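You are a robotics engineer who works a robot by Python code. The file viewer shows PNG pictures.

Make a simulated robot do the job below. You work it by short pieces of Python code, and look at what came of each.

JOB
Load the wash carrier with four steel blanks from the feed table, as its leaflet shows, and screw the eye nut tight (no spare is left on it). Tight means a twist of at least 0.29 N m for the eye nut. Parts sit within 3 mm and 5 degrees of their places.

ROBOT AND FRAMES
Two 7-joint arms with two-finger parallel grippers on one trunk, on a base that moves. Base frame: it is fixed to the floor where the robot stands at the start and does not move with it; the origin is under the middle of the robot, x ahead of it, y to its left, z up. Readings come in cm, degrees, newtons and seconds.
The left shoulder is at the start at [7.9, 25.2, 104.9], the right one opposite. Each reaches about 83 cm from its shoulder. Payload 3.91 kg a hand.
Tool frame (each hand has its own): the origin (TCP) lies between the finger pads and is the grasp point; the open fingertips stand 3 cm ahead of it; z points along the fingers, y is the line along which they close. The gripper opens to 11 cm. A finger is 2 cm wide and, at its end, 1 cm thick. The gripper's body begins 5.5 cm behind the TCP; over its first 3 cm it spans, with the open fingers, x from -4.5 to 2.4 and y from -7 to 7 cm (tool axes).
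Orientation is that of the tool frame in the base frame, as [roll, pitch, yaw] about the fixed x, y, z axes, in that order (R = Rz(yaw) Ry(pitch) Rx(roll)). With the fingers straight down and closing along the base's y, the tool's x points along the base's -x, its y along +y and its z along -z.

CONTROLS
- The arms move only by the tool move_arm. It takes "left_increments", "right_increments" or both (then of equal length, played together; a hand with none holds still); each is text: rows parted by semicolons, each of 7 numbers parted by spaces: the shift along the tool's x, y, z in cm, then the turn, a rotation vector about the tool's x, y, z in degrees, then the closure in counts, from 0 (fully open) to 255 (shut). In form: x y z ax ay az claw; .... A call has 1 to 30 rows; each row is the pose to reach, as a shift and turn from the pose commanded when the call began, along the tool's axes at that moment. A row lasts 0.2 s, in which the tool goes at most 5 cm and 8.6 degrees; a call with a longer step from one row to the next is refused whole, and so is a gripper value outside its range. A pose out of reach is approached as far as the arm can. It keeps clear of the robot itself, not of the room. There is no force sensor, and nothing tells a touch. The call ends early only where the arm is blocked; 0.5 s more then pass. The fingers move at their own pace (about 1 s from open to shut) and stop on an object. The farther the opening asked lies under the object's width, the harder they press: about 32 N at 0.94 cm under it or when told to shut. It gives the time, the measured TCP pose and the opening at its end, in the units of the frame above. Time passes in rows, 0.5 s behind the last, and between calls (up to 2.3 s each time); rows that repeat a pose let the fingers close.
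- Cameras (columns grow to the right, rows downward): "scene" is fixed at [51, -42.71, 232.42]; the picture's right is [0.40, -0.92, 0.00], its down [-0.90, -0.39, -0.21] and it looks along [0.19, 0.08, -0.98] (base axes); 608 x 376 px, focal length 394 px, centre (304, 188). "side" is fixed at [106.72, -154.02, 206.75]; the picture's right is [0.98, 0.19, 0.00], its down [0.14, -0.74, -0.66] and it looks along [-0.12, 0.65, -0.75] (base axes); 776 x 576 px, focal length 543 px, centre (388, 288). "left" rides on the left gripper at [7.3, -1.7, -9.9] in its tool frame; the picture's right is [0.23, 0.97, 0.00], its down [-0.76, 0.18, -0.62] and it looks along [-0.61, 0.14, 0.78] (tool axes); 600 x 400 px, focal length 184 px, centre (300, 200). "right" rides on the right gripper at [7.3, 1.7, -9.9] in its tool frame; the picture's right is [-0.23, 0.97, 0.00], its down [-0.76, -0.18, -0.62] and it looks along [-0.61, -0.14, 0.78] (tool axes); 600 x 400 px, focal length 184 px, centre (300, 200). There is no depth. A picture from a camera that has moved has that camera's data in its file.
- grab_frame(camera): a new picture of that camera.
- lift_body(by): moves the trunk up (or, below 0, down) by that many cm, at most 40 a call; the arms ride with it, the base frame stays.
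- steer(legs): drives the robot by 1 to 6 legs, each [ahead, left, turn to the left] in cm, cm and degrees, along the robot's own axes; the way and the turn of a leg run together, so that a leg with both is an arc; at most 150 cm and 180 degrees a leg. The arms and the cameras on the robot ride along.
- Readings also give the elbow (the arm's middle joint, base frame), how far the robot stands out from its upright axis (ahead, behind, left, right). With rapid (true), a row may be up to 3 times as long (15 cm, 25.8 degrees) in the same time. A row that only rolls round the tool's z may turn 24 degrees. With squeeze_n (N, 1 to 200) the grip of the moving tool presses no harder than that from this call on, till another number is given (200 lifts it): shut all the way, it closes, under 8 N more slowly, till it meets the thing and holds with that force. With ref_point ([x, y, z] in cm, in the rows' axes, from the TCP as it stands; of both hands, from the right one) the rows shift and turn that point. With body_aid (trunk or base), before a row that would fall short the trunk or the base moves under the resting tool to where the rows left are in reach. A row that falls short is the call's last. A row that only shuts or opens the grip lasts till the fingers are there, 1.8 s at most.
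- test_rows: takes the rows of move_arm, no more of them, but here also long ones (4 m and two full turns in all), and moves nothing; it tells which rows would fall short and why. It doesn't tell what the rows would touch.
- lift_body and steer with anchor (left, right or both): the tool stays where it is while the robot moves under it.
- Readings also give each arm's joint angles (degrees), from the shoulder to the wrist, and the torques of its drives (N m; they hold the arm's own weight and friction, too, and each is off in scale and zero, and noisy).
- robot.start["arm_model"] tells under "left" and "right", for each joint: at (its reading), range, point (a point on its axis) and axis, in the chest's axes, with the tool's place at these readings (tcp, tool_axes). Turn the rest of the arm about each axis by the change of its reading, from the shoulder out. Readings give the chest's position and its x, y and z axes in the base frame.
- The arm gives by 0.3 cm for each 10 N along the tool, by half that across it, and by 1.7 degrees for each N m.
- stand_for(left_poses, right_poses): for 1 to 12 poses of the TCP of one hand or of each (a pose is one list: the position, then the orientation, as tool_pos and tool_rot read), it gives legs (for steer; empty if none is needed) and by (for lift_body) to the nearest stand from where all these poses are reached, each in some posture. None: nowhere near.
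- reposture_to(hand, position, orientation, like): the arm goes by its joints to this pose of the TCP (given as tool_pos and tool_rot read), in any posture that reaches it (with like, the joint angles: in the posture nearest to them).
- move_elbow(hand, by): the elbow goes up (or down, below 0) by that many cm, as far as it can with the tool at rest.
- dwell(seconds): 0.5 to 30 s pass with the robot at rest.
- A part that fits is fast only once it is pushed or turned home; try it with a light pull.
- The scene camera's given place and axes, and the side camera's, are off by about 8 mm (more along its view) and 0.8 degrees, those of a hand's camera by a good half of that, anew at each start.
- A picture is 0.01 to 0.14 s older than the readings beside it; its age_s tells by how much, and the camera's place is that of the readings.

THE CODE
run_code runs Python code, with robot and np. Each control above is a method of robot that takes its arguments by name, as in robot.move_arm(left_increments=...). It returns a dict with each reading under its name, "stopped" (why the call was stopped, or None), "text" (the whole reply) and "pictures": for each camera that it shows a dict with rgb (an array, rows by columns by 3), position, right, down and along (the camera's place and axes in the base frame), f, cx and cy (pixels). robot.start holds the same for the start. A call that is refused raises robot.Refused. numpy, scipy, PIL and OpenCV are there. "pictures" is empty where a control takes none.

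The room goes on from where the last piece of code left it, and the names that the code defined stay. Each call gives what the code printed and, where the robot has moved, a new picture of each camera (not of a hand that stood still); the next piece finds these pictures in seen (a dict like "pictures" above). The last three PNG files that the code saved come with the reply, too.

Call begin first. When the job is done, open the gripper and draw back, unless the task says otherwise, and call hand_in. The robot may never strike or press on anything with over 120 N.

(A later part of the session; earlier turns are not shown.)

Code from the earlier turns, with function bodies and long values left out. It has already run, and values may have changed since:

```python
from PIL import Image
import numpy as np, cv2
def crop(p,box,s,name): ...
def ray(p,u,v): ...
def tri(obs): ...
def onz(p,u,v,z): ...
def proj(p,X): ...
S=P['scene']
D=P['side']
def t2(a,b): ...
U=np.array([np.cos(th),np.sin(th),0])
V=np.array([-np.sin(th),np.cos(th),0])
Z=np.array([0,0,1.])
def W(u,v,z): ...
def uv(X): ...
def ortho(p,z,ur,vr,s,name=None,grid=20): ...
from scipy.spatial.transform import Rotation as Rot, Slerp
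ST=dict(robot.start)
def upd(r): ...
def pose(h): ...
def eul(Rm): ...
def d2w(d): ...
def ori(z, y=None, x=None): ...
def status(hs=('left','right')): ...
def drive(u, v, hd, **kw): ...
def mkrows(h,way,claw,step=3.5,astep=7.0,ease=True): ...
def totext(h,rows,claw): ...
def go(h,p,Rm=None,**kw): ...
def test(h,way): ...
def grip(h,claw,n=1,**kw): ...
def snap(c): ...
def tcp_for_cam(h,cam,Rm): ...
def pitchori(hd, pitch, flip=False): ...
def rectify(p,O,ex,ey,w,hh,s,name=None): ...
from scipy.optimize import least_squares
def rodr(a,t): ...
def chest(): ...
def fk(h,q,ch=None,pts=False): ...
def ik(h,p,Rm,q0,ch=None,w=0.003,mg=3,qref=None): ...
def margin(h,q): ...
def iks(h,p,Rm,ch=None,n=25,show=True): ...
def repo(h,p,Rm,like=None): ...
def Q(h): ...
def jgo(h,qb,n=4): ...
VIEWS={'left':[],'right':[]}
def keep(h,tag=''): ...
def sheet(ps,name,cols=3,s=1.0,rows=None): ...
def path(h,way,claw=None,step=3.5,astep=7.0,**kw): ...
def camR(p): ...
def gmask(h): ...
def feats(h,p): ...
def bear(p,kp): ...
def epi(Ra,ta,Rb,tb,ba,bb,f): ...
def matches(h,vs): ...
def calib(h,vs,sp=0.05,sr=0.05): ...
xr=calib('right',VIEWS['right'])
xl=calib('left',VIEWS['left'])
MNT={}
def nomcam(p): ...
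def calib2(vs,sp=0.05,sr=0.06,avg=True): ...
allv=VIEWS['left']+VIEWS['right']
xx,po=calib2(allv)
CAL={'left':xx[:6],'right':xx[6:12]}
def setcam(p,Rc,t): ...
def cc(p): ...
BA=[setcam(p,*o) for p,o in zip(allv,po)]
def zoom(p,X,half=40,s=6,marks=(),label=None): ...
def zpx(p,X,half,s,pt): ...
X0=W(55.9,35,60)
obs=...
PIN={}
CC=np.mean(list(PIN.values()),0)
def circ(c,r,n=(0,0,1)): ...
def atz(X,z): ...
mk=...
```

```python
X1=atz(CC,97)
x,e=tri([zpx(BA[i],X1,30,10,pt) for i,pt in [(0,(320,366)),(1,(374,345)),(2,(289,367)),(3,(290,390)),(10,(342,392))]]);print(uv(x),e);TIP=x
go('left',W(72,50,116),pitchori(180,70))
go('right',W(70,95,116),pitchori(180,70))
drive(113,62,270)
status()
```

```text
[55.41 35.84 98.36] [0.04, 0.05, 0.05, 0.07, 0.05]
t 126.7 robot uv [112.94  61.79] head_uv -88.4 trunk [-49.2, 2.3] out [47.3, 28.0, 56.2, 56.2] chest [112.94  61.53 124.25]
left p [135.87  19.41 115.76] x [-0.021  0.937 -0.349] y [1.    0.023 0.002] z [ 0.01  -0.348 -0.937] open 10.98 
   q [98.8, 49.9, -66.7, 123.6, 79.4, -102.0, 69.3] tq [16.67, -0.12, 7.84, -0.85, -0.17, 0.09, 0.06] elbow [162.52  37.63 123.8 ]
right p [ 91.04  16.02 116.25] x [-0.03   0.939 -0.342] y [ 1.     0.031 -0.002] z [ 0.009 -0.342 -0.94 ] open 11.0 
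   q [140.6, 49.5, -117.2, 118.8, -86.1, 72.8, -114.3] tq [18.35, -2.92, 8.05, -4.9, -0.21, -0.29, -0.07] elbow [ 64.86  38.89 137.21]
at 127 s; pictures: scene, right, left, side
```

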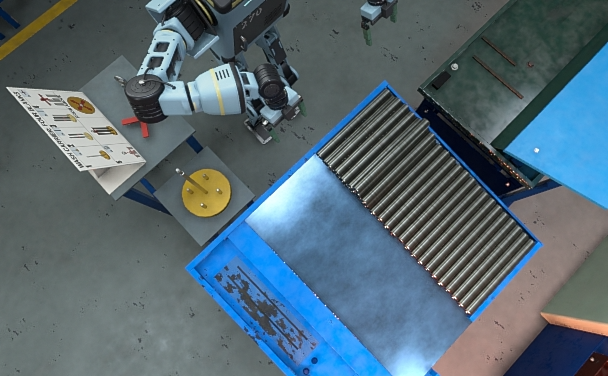

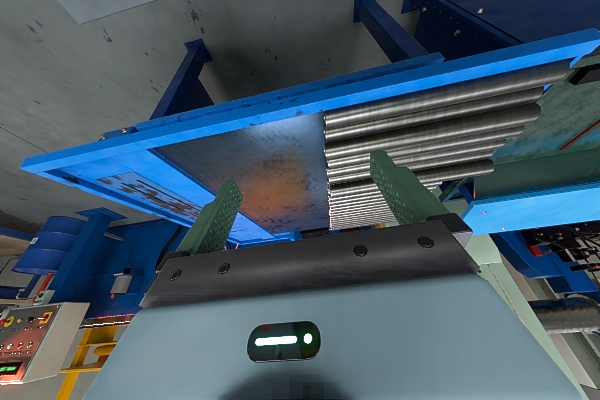

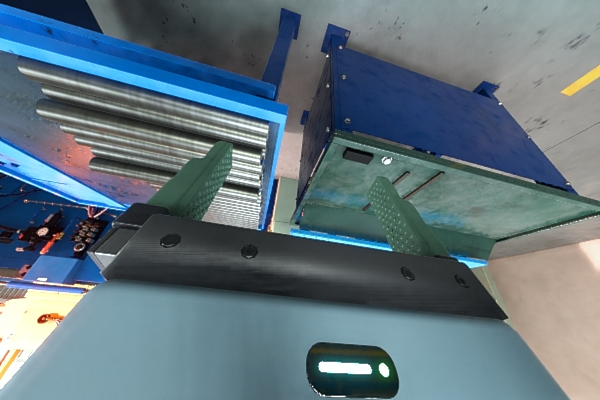

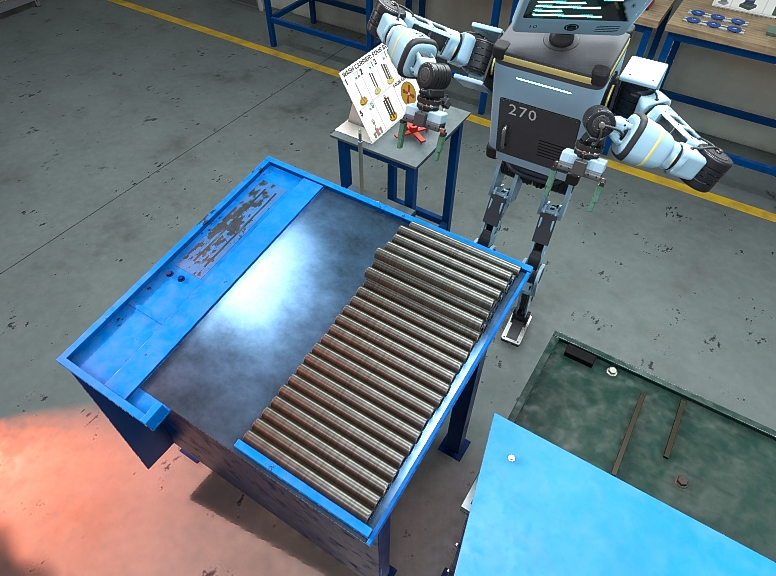

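```python
go('right',W(82,25,116),pitchori(270,70))
drive(113,50,270)
n0=len(VIEWS['left'])
for (u,v,z,hd,pt) in [(134,0,114,215,85),(136,-3,110,185,72),(136,-11,110,185,72),(120,-4,118,230,88)]:
    r=go('left',W(u,v,z),pitchori(hd,pt))
    if r['bad']: break
    keep('left')['h']='left';print(uv(ST['left_elbow']),Q('left'))
status()
sheet(VIEWS['left'][n0:],'a.png',cols=2,rows=270,s=1.6)
```

```text
[157.07  19.91 122.75] [  98.5   39.5  -68.5   95.4   88.6 -104.3   -0.2]
[159.53  22.07 119.91] [ 90.8  43.8 -64.9  88.6  92.8 -92.8 -41.5]
[153.02  17.26 121.27] [ 95.3  30.4 -65.8  60.2  89.5 -94.6 -55.7]
[144.27  15.01 128.64] [ 110.4   14.9  -77.8   71.9   91.6 -103.7   18.4]
t 136.4 robot uv [113.06  49.52] head_uv -89.9 trunk [-49.2, 2.3] out [58.9, 28.0, 38.3, 63.7] chest [112.97  49.19 124.26]
left p [119.92  -3.91 118.17] x [ 0.634  0.772 -0.037] y [ 0.773 -0.635  0.005] z [-0.019 -0.032 -0.999] open 10.98 
   q [110.4, 14.9, -77.8, 71.9, 91.6, -103.7, 18.4] tq [21.15, 0.0, 7.86, -0.72, 0.21, -0.12, -0.08] elbow [144.27  15.01 128.64]
right p [ 80.96  13.88 116.09] x [ 0.02   0.939 -0.342] y [ 1.    -0.022 -0.003] z [-0.011 -0.342 -0.94 ] open 11.0 
   q [148.3, 74.7, -117.3, 136.0, -87.7, 84.0, -119.3] tq [13.05, -5.9, 7.49, -4.02, -0.18, -0.19, -0.07] elbow [ 56.64  38.55 130.94]
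at 136 s; pictures: scene, right, left, side, a.png
```

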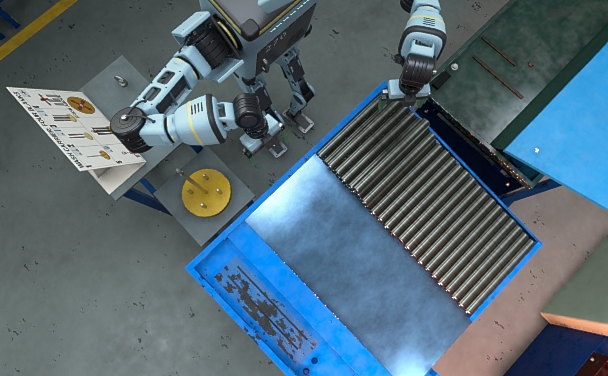

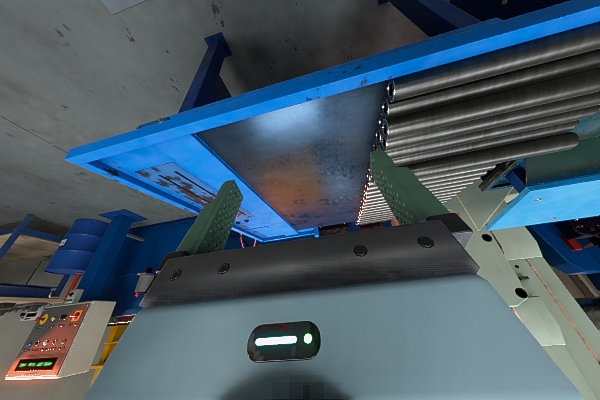

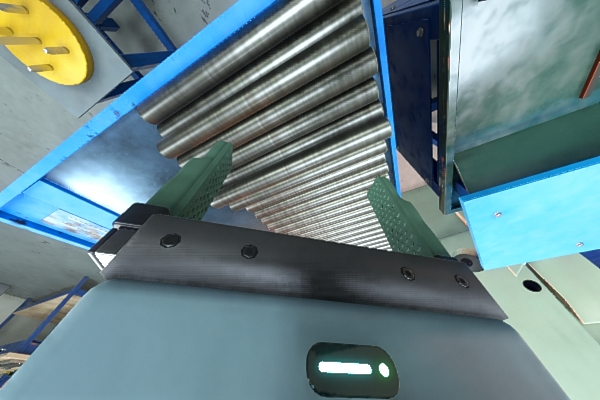

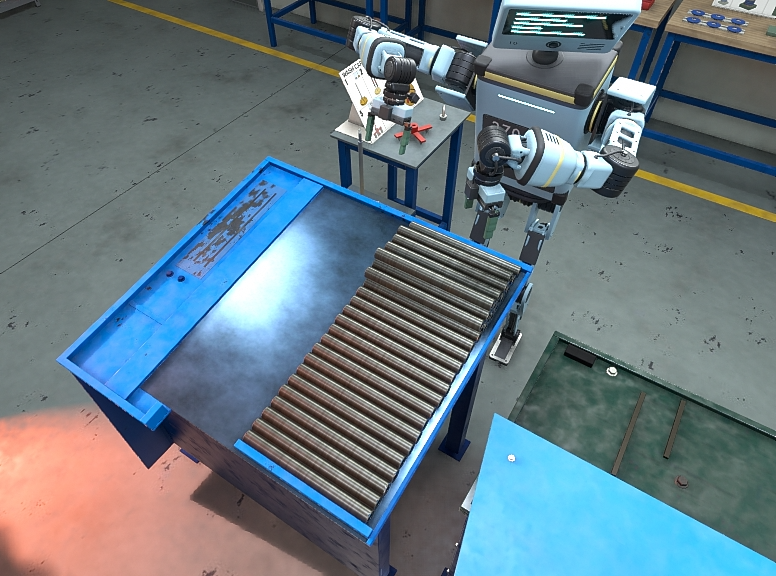

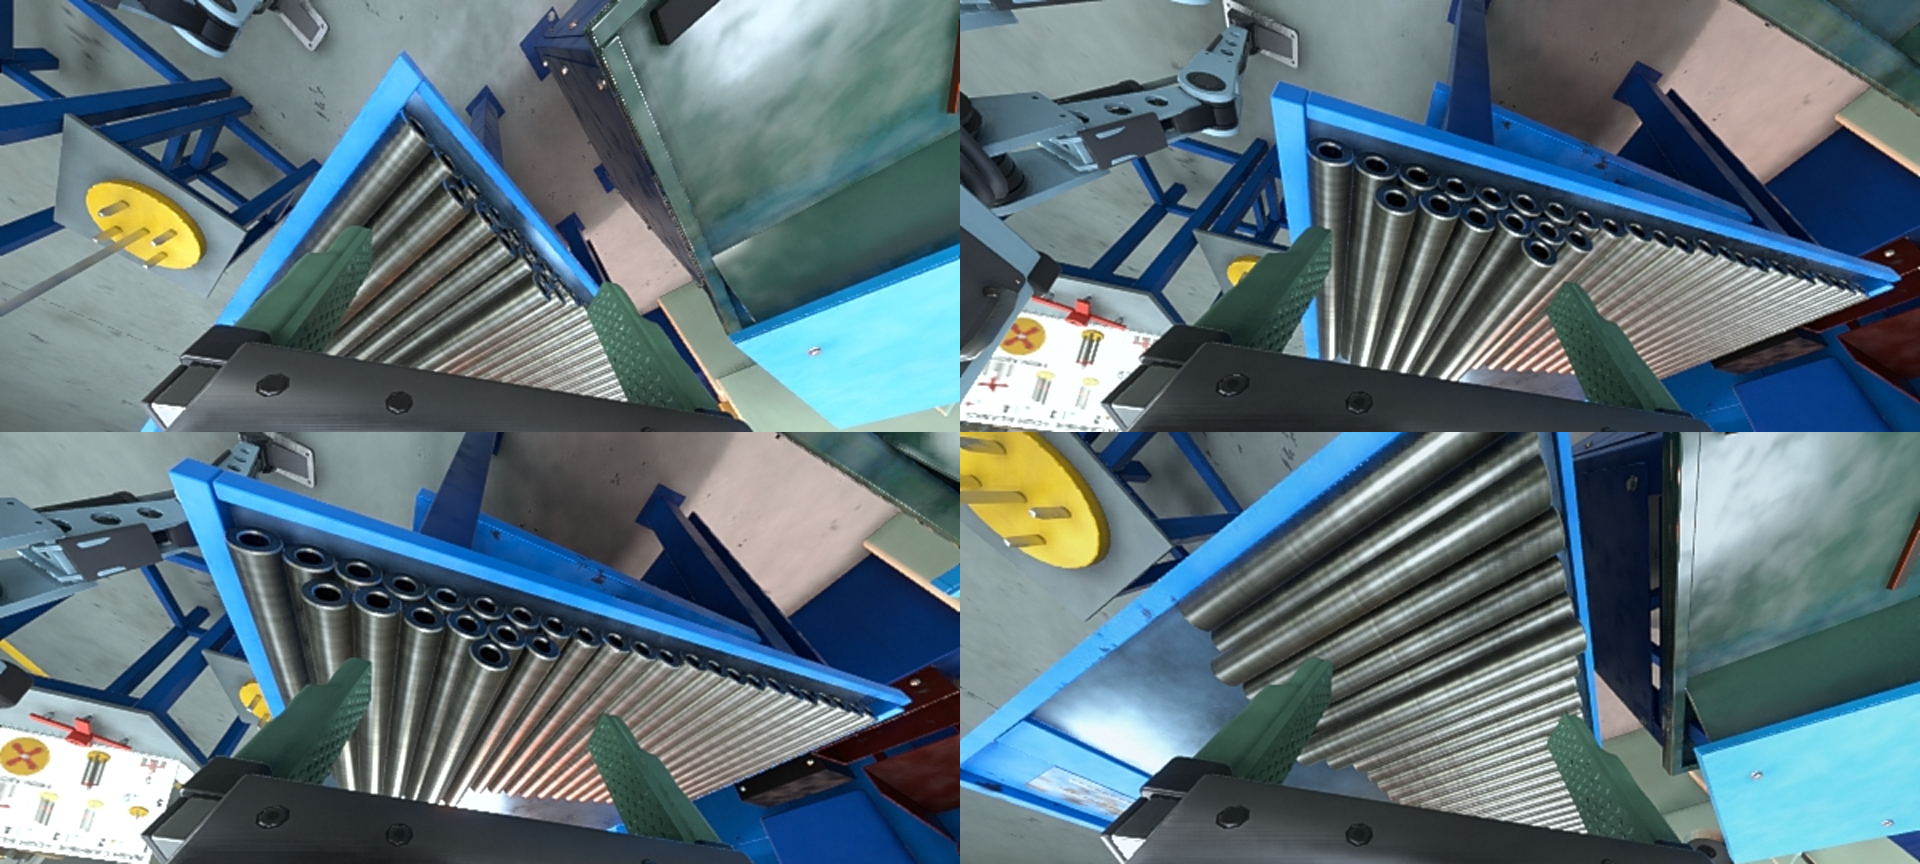

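```python
v1,v2=cc(VIEWS['left'][n0+1]),cc(VIEWS['left'][n0+2])
pts=[((1331-960,150),(258,540-432)),((1394-960,200),(326,594-432)),((1440-960,205),(378,600-432)),((1478-960,216),(425,617-432)),((1515-960,223),(467,625-432)),((1548-960,231),(508,634-432)),((1579-960,239),(543,645-432)),((1541-960,251),(491,655-432))]
for a,b in pts:
    x,e=tri([(v1,a[0]/1.6,a[1]/1.6),(v2,b[0]/1.6,b[1]/1.6)]);print(uv(x),e)
def endview(p,u,s=45,v0=8,z0=104,w=40,hh=16):
    im=rectify(p,W(u,v0,z0),-V,-Z,w,hh,s).copy()
    for v in range(v0,v0-w,-2): cv2.putText(im,str(v),(int((v0-v)*s)+2,12),0,.4,(0,255,0),1);cv2.line(im,(int((v0-v)*s),0),(int((v0-v)*s),10),(0,255,0))
    for z in range(z0,z0-hh,-2): cv2.putText(im,str(z),(12,int((z0-z)*s)+4),0,.4,(0,255,0),1);cv2.line(im,(0,int((z0-z)*s)),(10,int((z0-z)*s)),(0,255,0))
    return im
sheet([endview(v1,130.6),endview(v2,130.6)],'a.png',cols=1)
```

```text
[130.66   6.32  93.17] [0.06, 0.06]
[130.12   0.62  96.06] [0.09, 0.09]
[130.79  -3.05  95.75] [0.11, 0.11]
[130.31  -6.6   95.01] [0.03, 0.03]
[130.7  -10.01  94.82] [0.05, 0.05]
[130.5  -13.7   93.96] [0.13, 0.13]
[130.57 -17.09  93.8 ] [0.08, 0.08]
[130.63 -12.32  97.44] [0.02, 0.02]
at 136 s; pictures: a.png
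```

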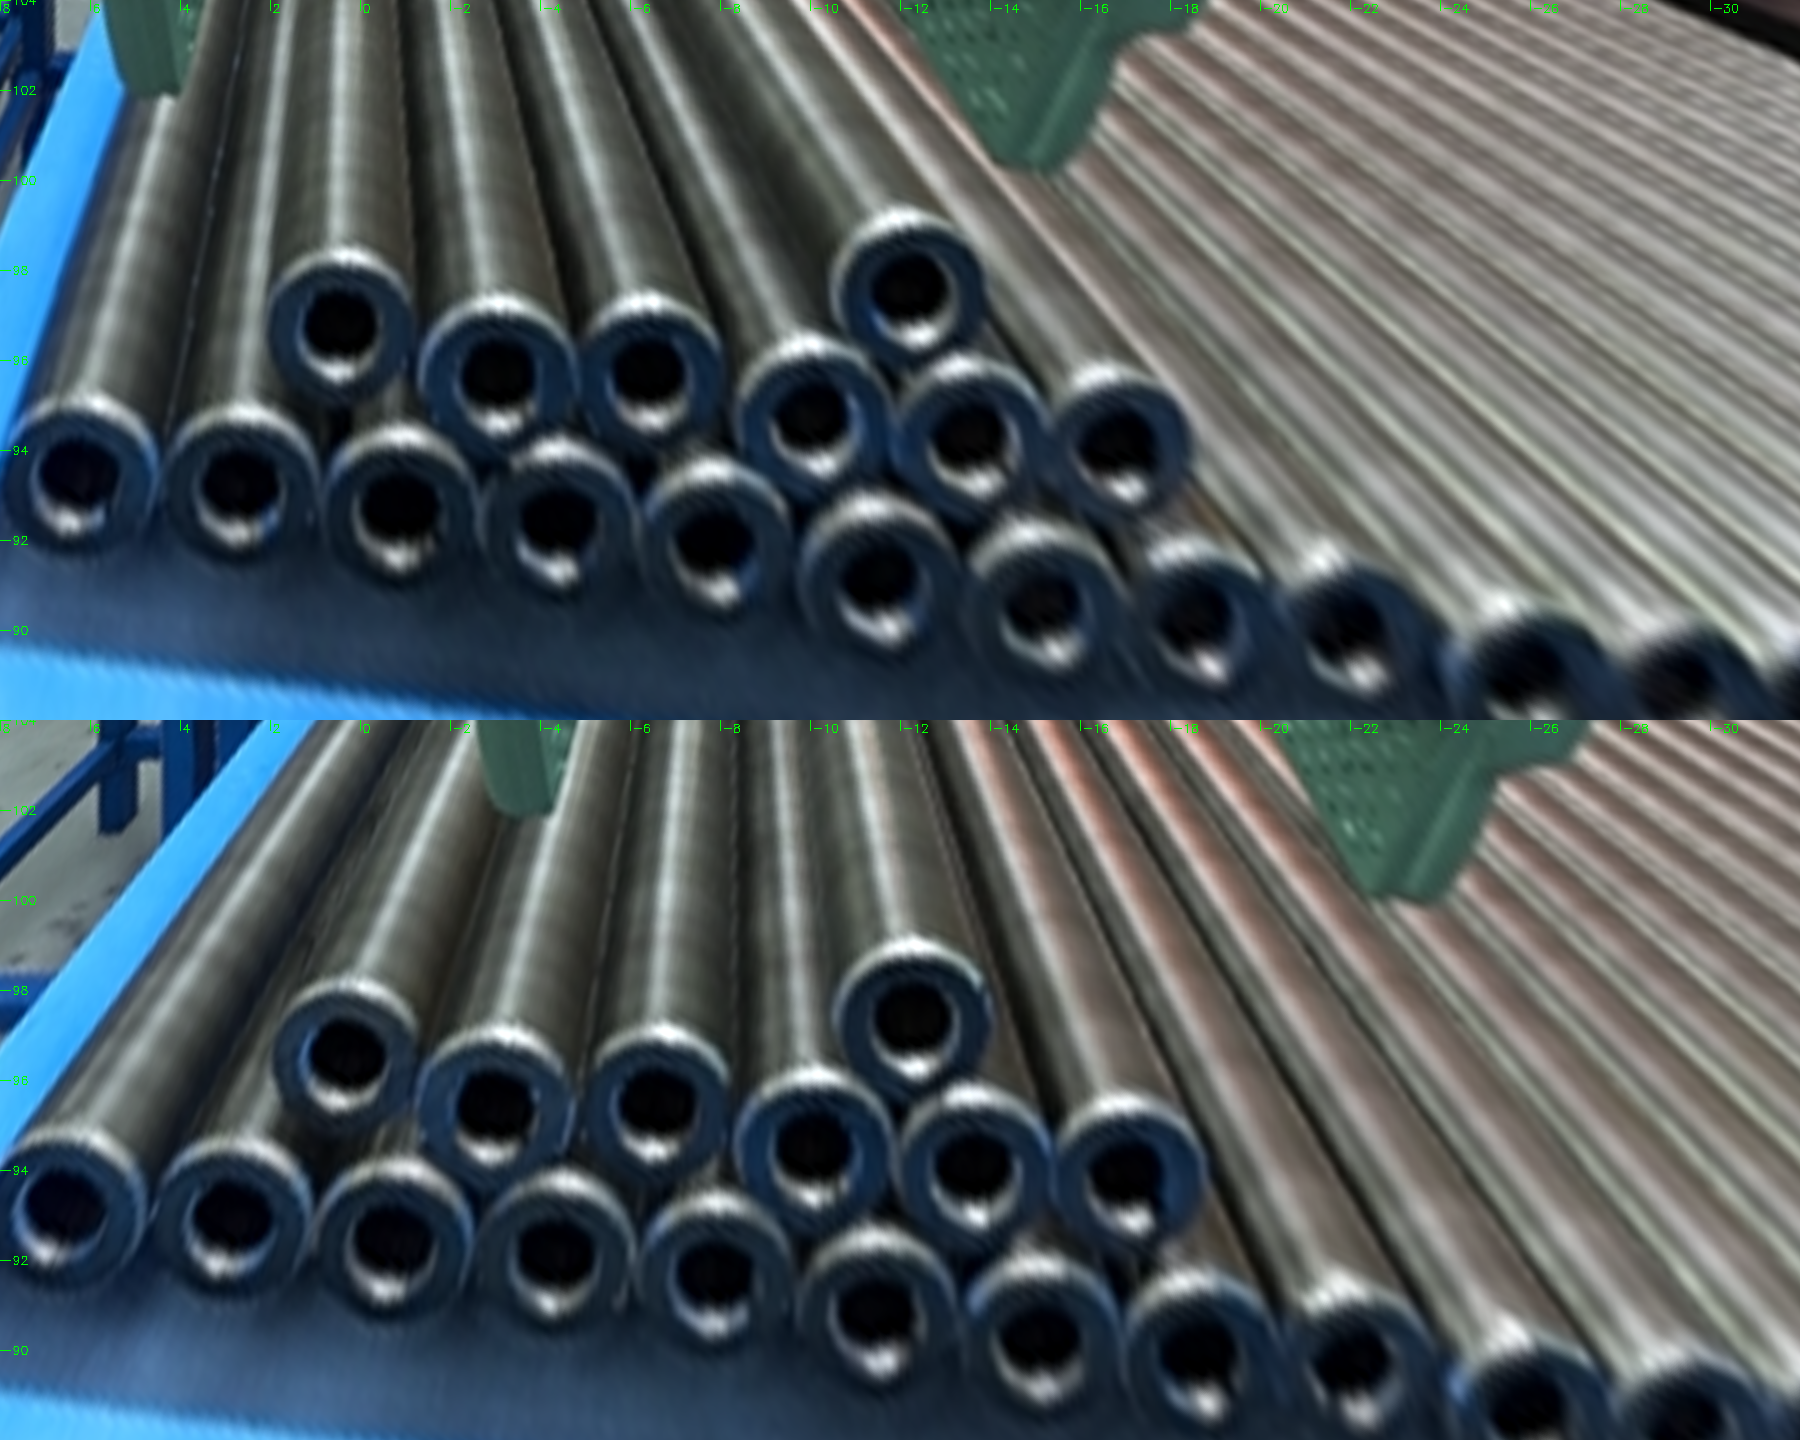

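```python
def keep(h,tag=''):
    p=dict(snap(h));p['tp'],p['tR']=pose(h);p['tag']=tag;p['h']=h;p['open']=ST[h+'_opening'];VIEWS[h].append(p);return cc(p)
go('left',W(140,2,116),pitchori(270,85));la=keep('left')
go('left',W(150,-4,116),pitchori(270,80));lb=keep('left')
rs=[]
for (u,v,z,hd,pt) in [(86,0,112,300,80),(84,-9,110,305,80)]:
    r=go('right',W(u,v,z),pitchori(hd,pt))
    if r['bad']: break
    rs.append(keep('right'));print(uv(ST['right_elbow']),Q('right'))
status()
sheet([la,lb]+rs,'a.png',cols=2,rows=270,s=1.6)
def endview2(p,u,s=45,v0=8,z0=104,w=40,hh=16): return endview(p,u,s,v0,z0,w,hh)
sheet([endview(p,95.3) for p in rs],'b.png',cols=1)
```

```text
[ 64.18  25.91 133.42] [ 129.9   49.3 -116.1  101.   -76.7   72.9 -162.7]
OFF 3.83 2.1 .2011, 0.9762]]
t 142.5 robot uv [113.07  49.52] head_uv -89.9 trunk [-49.2, 2.3] out [59.7, 28.0, 57.7, 54.4] chest [113.11  49.32 124.4 ]
left p [150.09  -4.   116.02] x [ 0.003  0.984 -0.181] y [ 1.    -0.003  0.002] z [ 0.001 -0.181 -0.984] open 10.98 
   q [106.3, 54.3, -76.9, 86.9, 85.7, -97.5, 31.5] tq [18.23, -1.0, 8.45, 0.41, 0.08, 0.07, -0.05] elbow [163.71  25.94 126.04]
right p [ 84.9   -5.38 110.85] x [-0.535  0.827 -0.174] y [0.839 0.543 0.002] z [ 0.096 -0.145 -0.985] open 11.0 
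   q [105.7, 46.7, -85.2, 86.8, -89.4, 87.3, -172.7] tq [24.58, -0.66, 8.38, -1.08, 0.0, -0.32, -0.04] elbow [ 65.6   22.38 125.84]
at 142 s; pictures: scene, right, left, side, a.png, b.png
```

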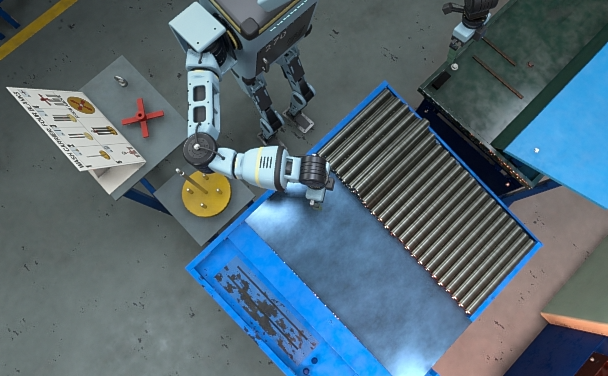

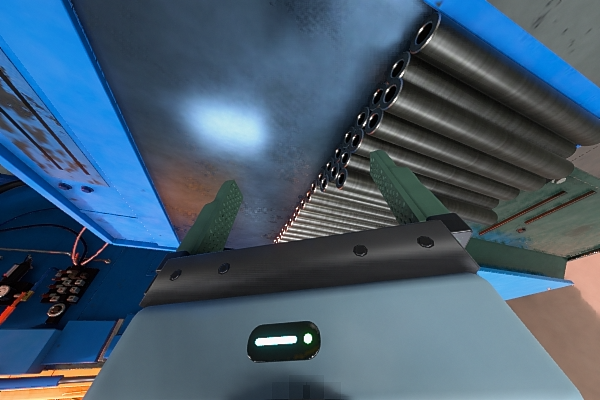

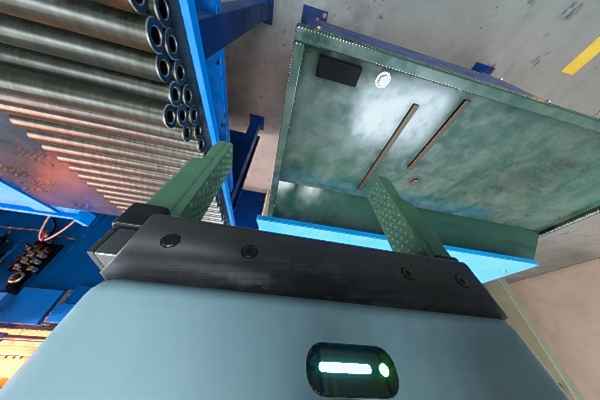

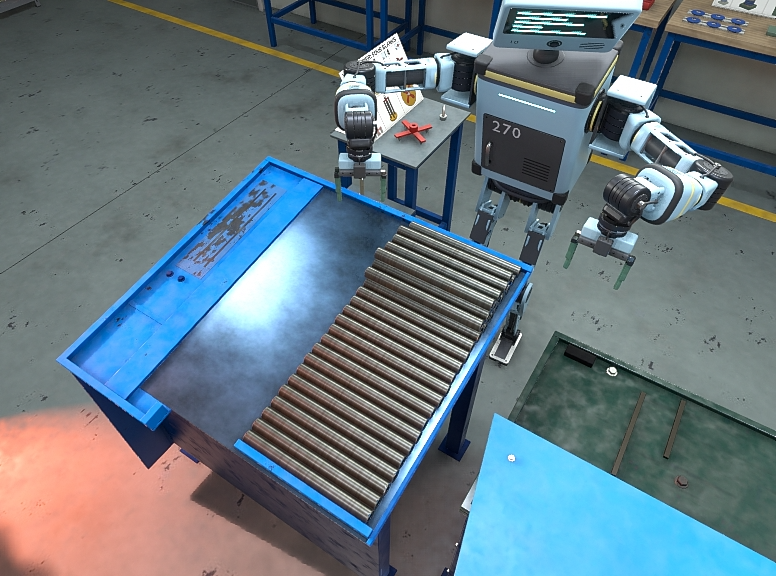

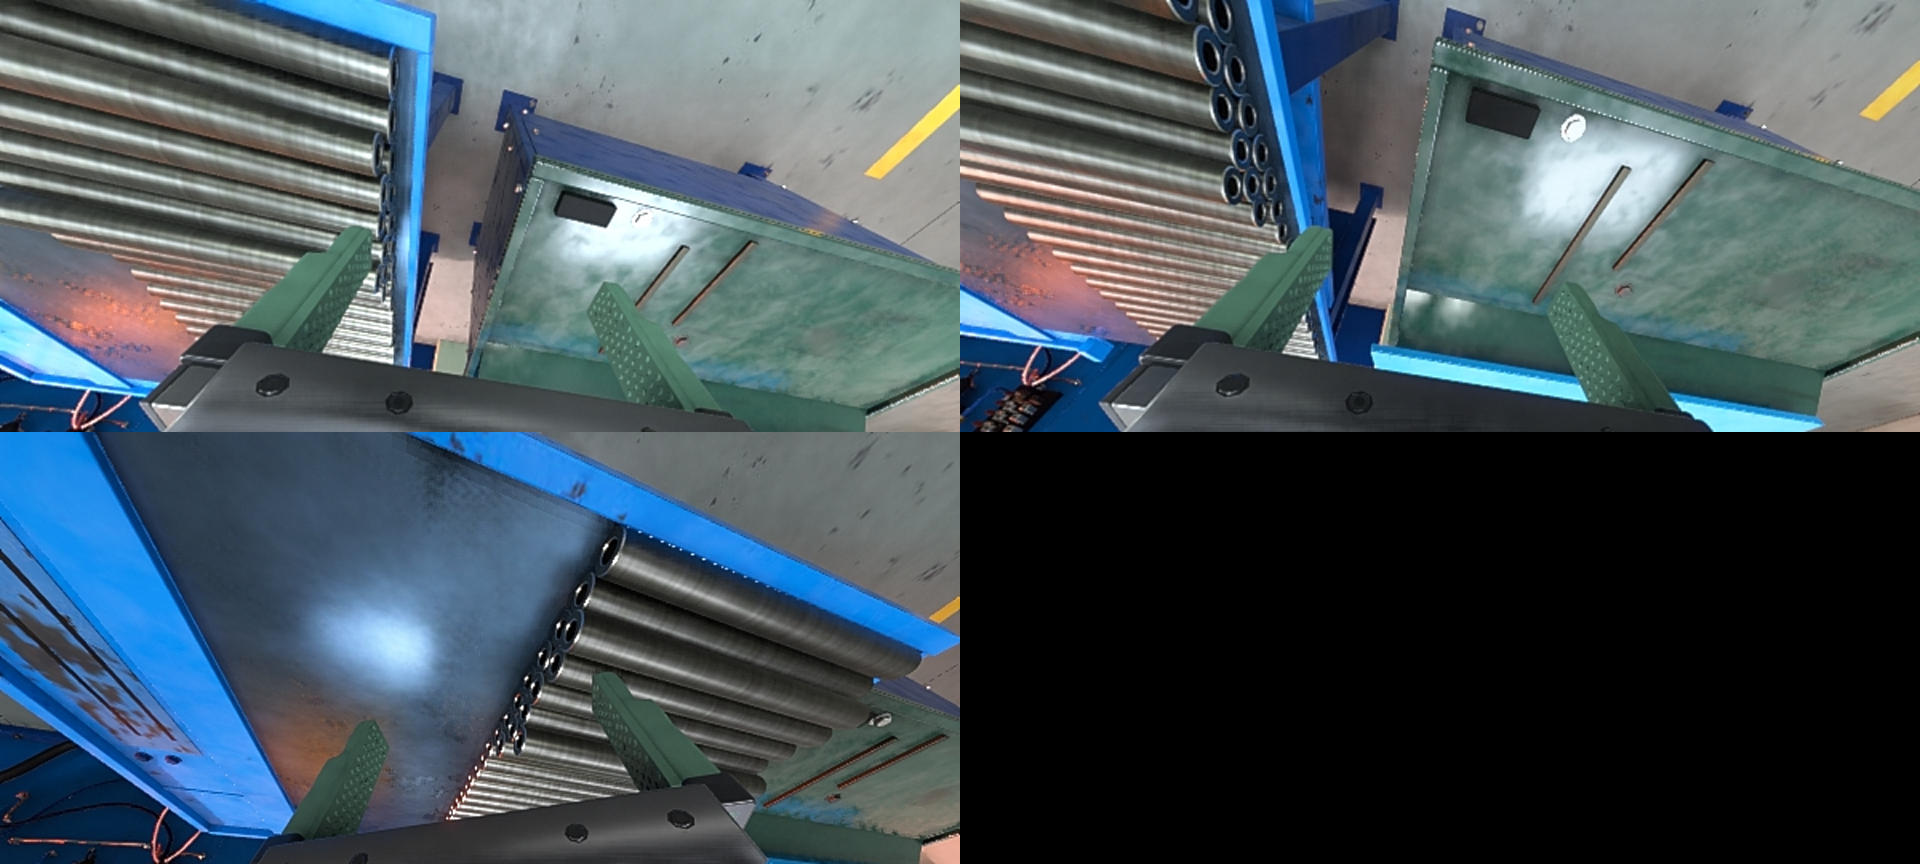

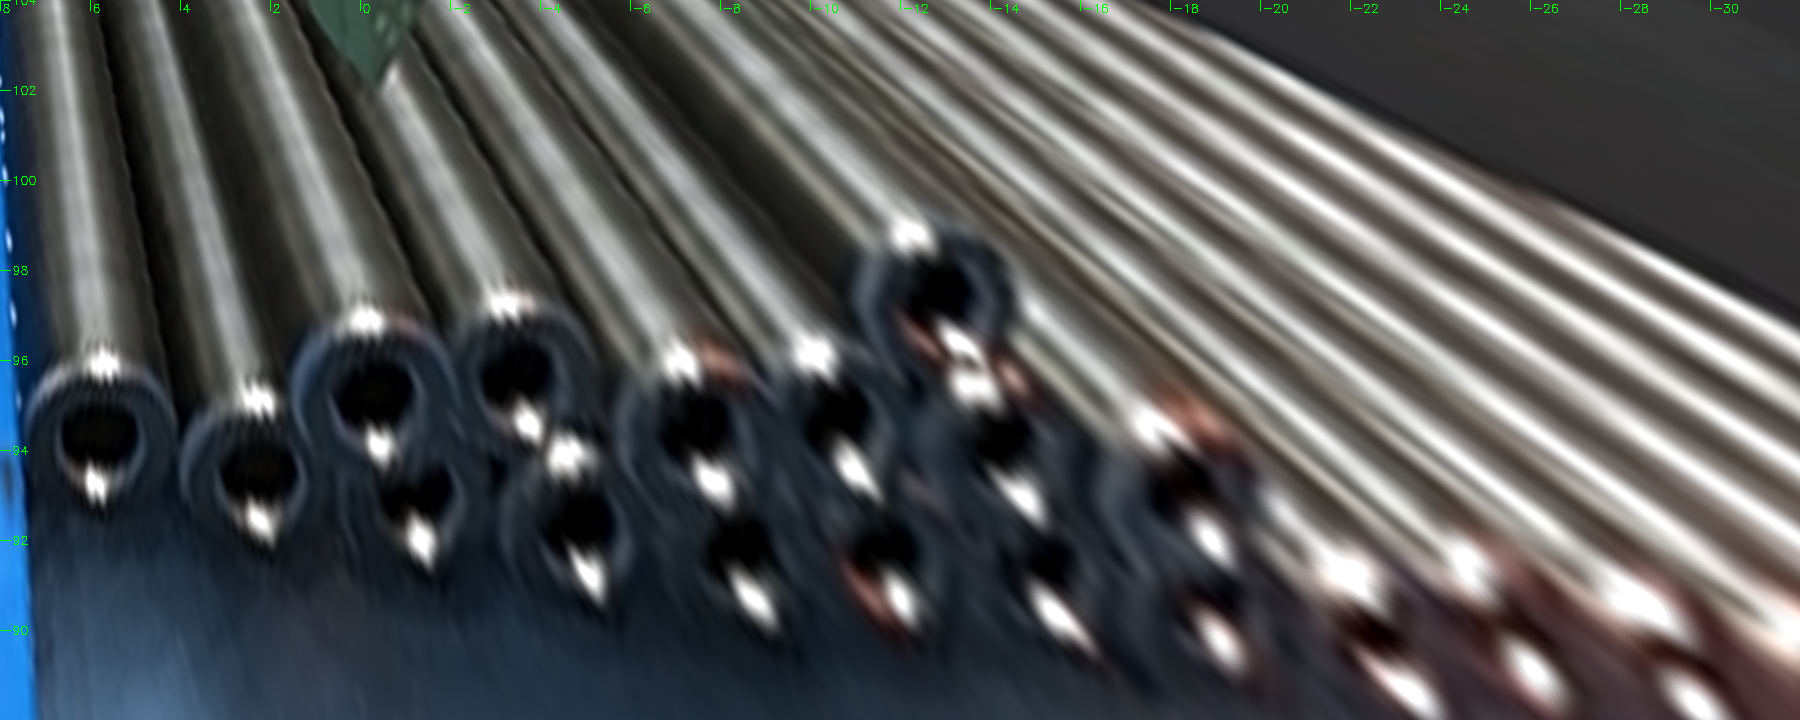

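```python
rs.append(keep('right'))
for n,a,b in [('green corner',(537,157),(1437-960,42)),('black box',(612,210),(1540-960,108)),('bolt',(642,218),(1574-960,127)),('bar end',(686,247),(1627-960,168)),('bar2',(755,242),(1708-960,161))]:
    x,e=tri([(la,a[0]/1.6,a[1]/1.6),(lb,b[0]/1.6,b[1]/1.6)]);print(n,uv(x),e)
x,e=tri([(lb,(1372-960)/1.6,347/1.6),(D,495,413)]);print('blue cover corner',uv(x),e)
x,e=tri([(S,503.5,150.5),(D,495,413)]);print('blue cover corner',uv(x),e)
x,e=tri([(la,435/1.6,18/1.6),(v1,(1277-960)/1.6,88/1.6),(v2,172/1.6,(470-432)/1.6)]);print('feed corner',uv(x),e)
x,e=tri([(la,431/1.6,52/1.6),(v1,(1306-960)/1.6,100/1.6),(v2,213/1.6,(486-432)/1.6)]);print('feed corner2',uv(x),e)
x,e=tri([(v1,(1306-960)/1.6,100/1.6),(v2,213/1.6,(486-432)/1.6)]);print(uv(x),e)
sheet([zoom(p,W(95.3,-6,95),65,7) for p in rs],'a.png',cols=2)
sheet([zoom(p,W(133,-3,94),65,7) for p in (la,lb,v1,v2)],'b.png',cols=2)
```

```text
green corner [146.84   0.28  81.91] [0.15, 0.15]
black box [159.05  -2.58  84.21] [0.39, 0.39]
bolt [164.48  -3.36  82.7 ] [0.07, 0.07]
bar end [173.52  -5.8   83.02] [0.03, 0.03]
bar2 [182.12  -2.46  83.74] [0.06, 0.06]
blue cover corner [144.44 -38.66  94.69] [0.15, 0.15]
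blue cover corner [144.36 -40.03  96.73] [0.25, 0.25]
feed corner [133.87   9.84  93.91] [0.09, 0.2, 0.19]
feed corner2 [133.72   7.93  93.65] [0.1, 0.11, 0.19]
[133.65   7.92  93.62] [0.14, 0.14]
at 142 s; pictures: a.png, b.png
```

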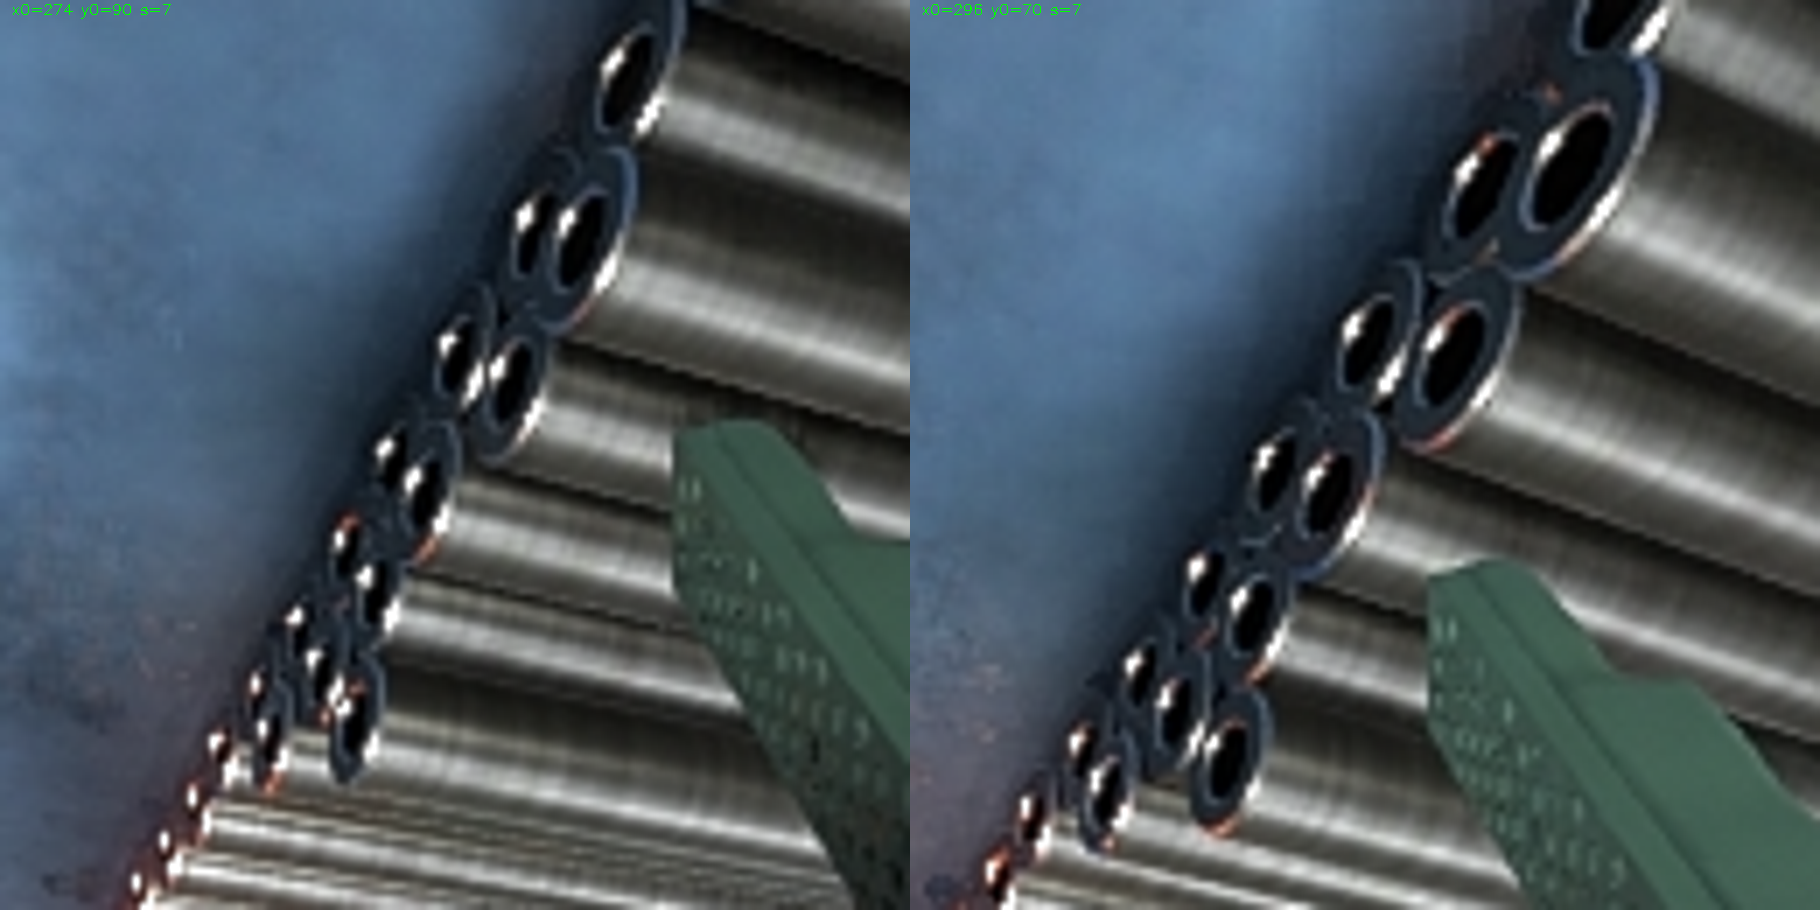

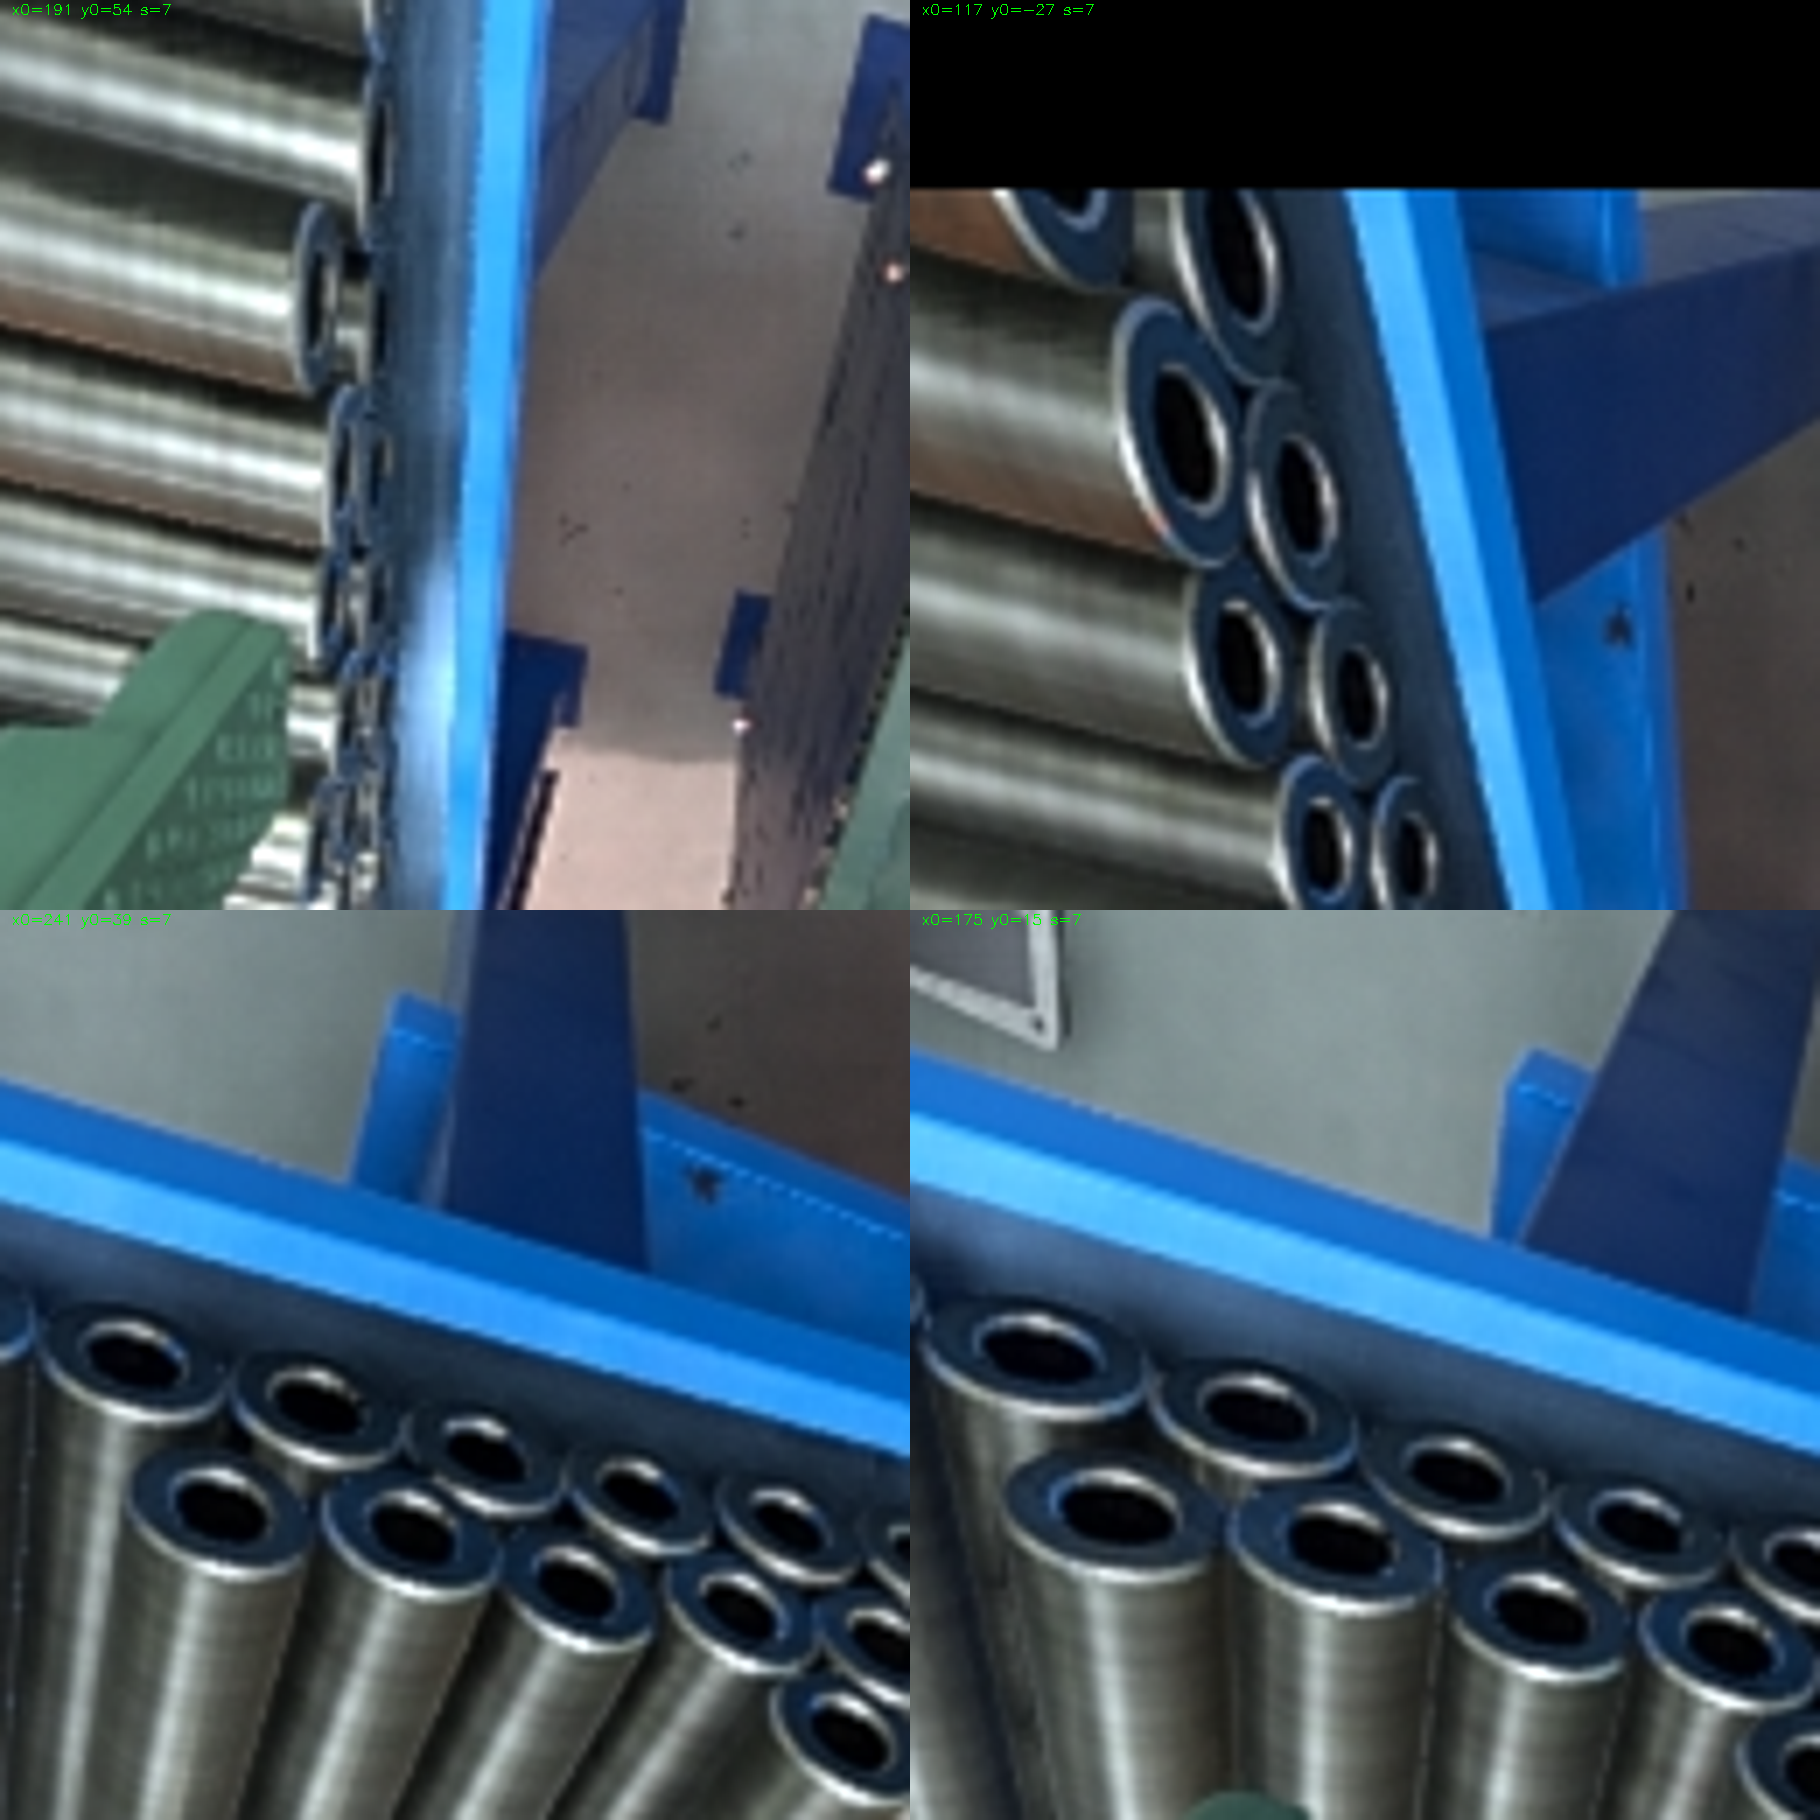

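```python
Xa=W(95.3,-6,95);Xb=W(133,-3,94)
near={'1':((583,237),(661,168)),'2':((511,382),(542,352)),'3':((422,493),(418,491)),'T':((353,716),(316,759))}
far={'1':{1:None,2:(221,597),3:(206,602),0:(322,297)},'2':{1:(280,439),2:(413,622),3:(425,631)},'3':{1:(335,664),2:(577,672),3:(630,700)}}
TUB={}
for k,(a,b) in near.items():
    x,e=tri([zpx(rs[0],Xa,65,7,a),zpx(rs[1],Xa,65,7,b)]);print(k,'near',uv(x),e);TUB[k]={'near':x}
for k,o in far.items():
    x,e=tri([zpx((la,lb,v1,v2)[i],Xb,65,7,pt) for i,pt in o.items() if pt]);print(k,'far',uv(x),e);TUB[k]['far']=x
x,e=tri([(v1,(1541-960)/1.6,251/1.6),(v2,491/1.6,(655-432)/1.6),(lb,(1233-960)/1.6,186/1.6)]);print('T far',uv(x),e);TUB['T']['far']=x
for k,t in TUB.items(): print(k,np.linalg.norm(t['far']-t['near']))
sheet([zoom(p,W(133,-8,95),65,7,marks=[circ(t['far'],r,U) for t in TUB.values() for r in (0.95,1.72)]) for p in (lb,v2)]+[zoom(p,Xa,65,7,marks=[circ(t['near'],r,U) for t in TUB.values() for r in (0.95,1.72)]) for p in rs],'a.png',cols=2)
```

```text
1 near [94.66  0.25 96.49] [0.01, 0.01]
2 near [94.93 -3.15 96.19] [0.05, 0.05]
3 near [94.45 -6.49 95.95] [0.04, 0.04]
T near [ 94.97 -12.32  97.71] [0.02, 0.02]
1 far [130.48   0.45  96.36] [0.08, 0.05, 0.06]
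2 far [130.99  -3.03  95.99] [0.06, 0.11, 0.06]
3 far [130.57  -6.52  95.36] [0.06, 0.09, 0.05]
T far [130.67 -12.31  97.45] [0.05, 0.01, 0.06]
1 35.82281256406315
2 36.06259003454964
3 36.126612074757304
T 35.69547870529264
at 142 s; pictures: a.png
```

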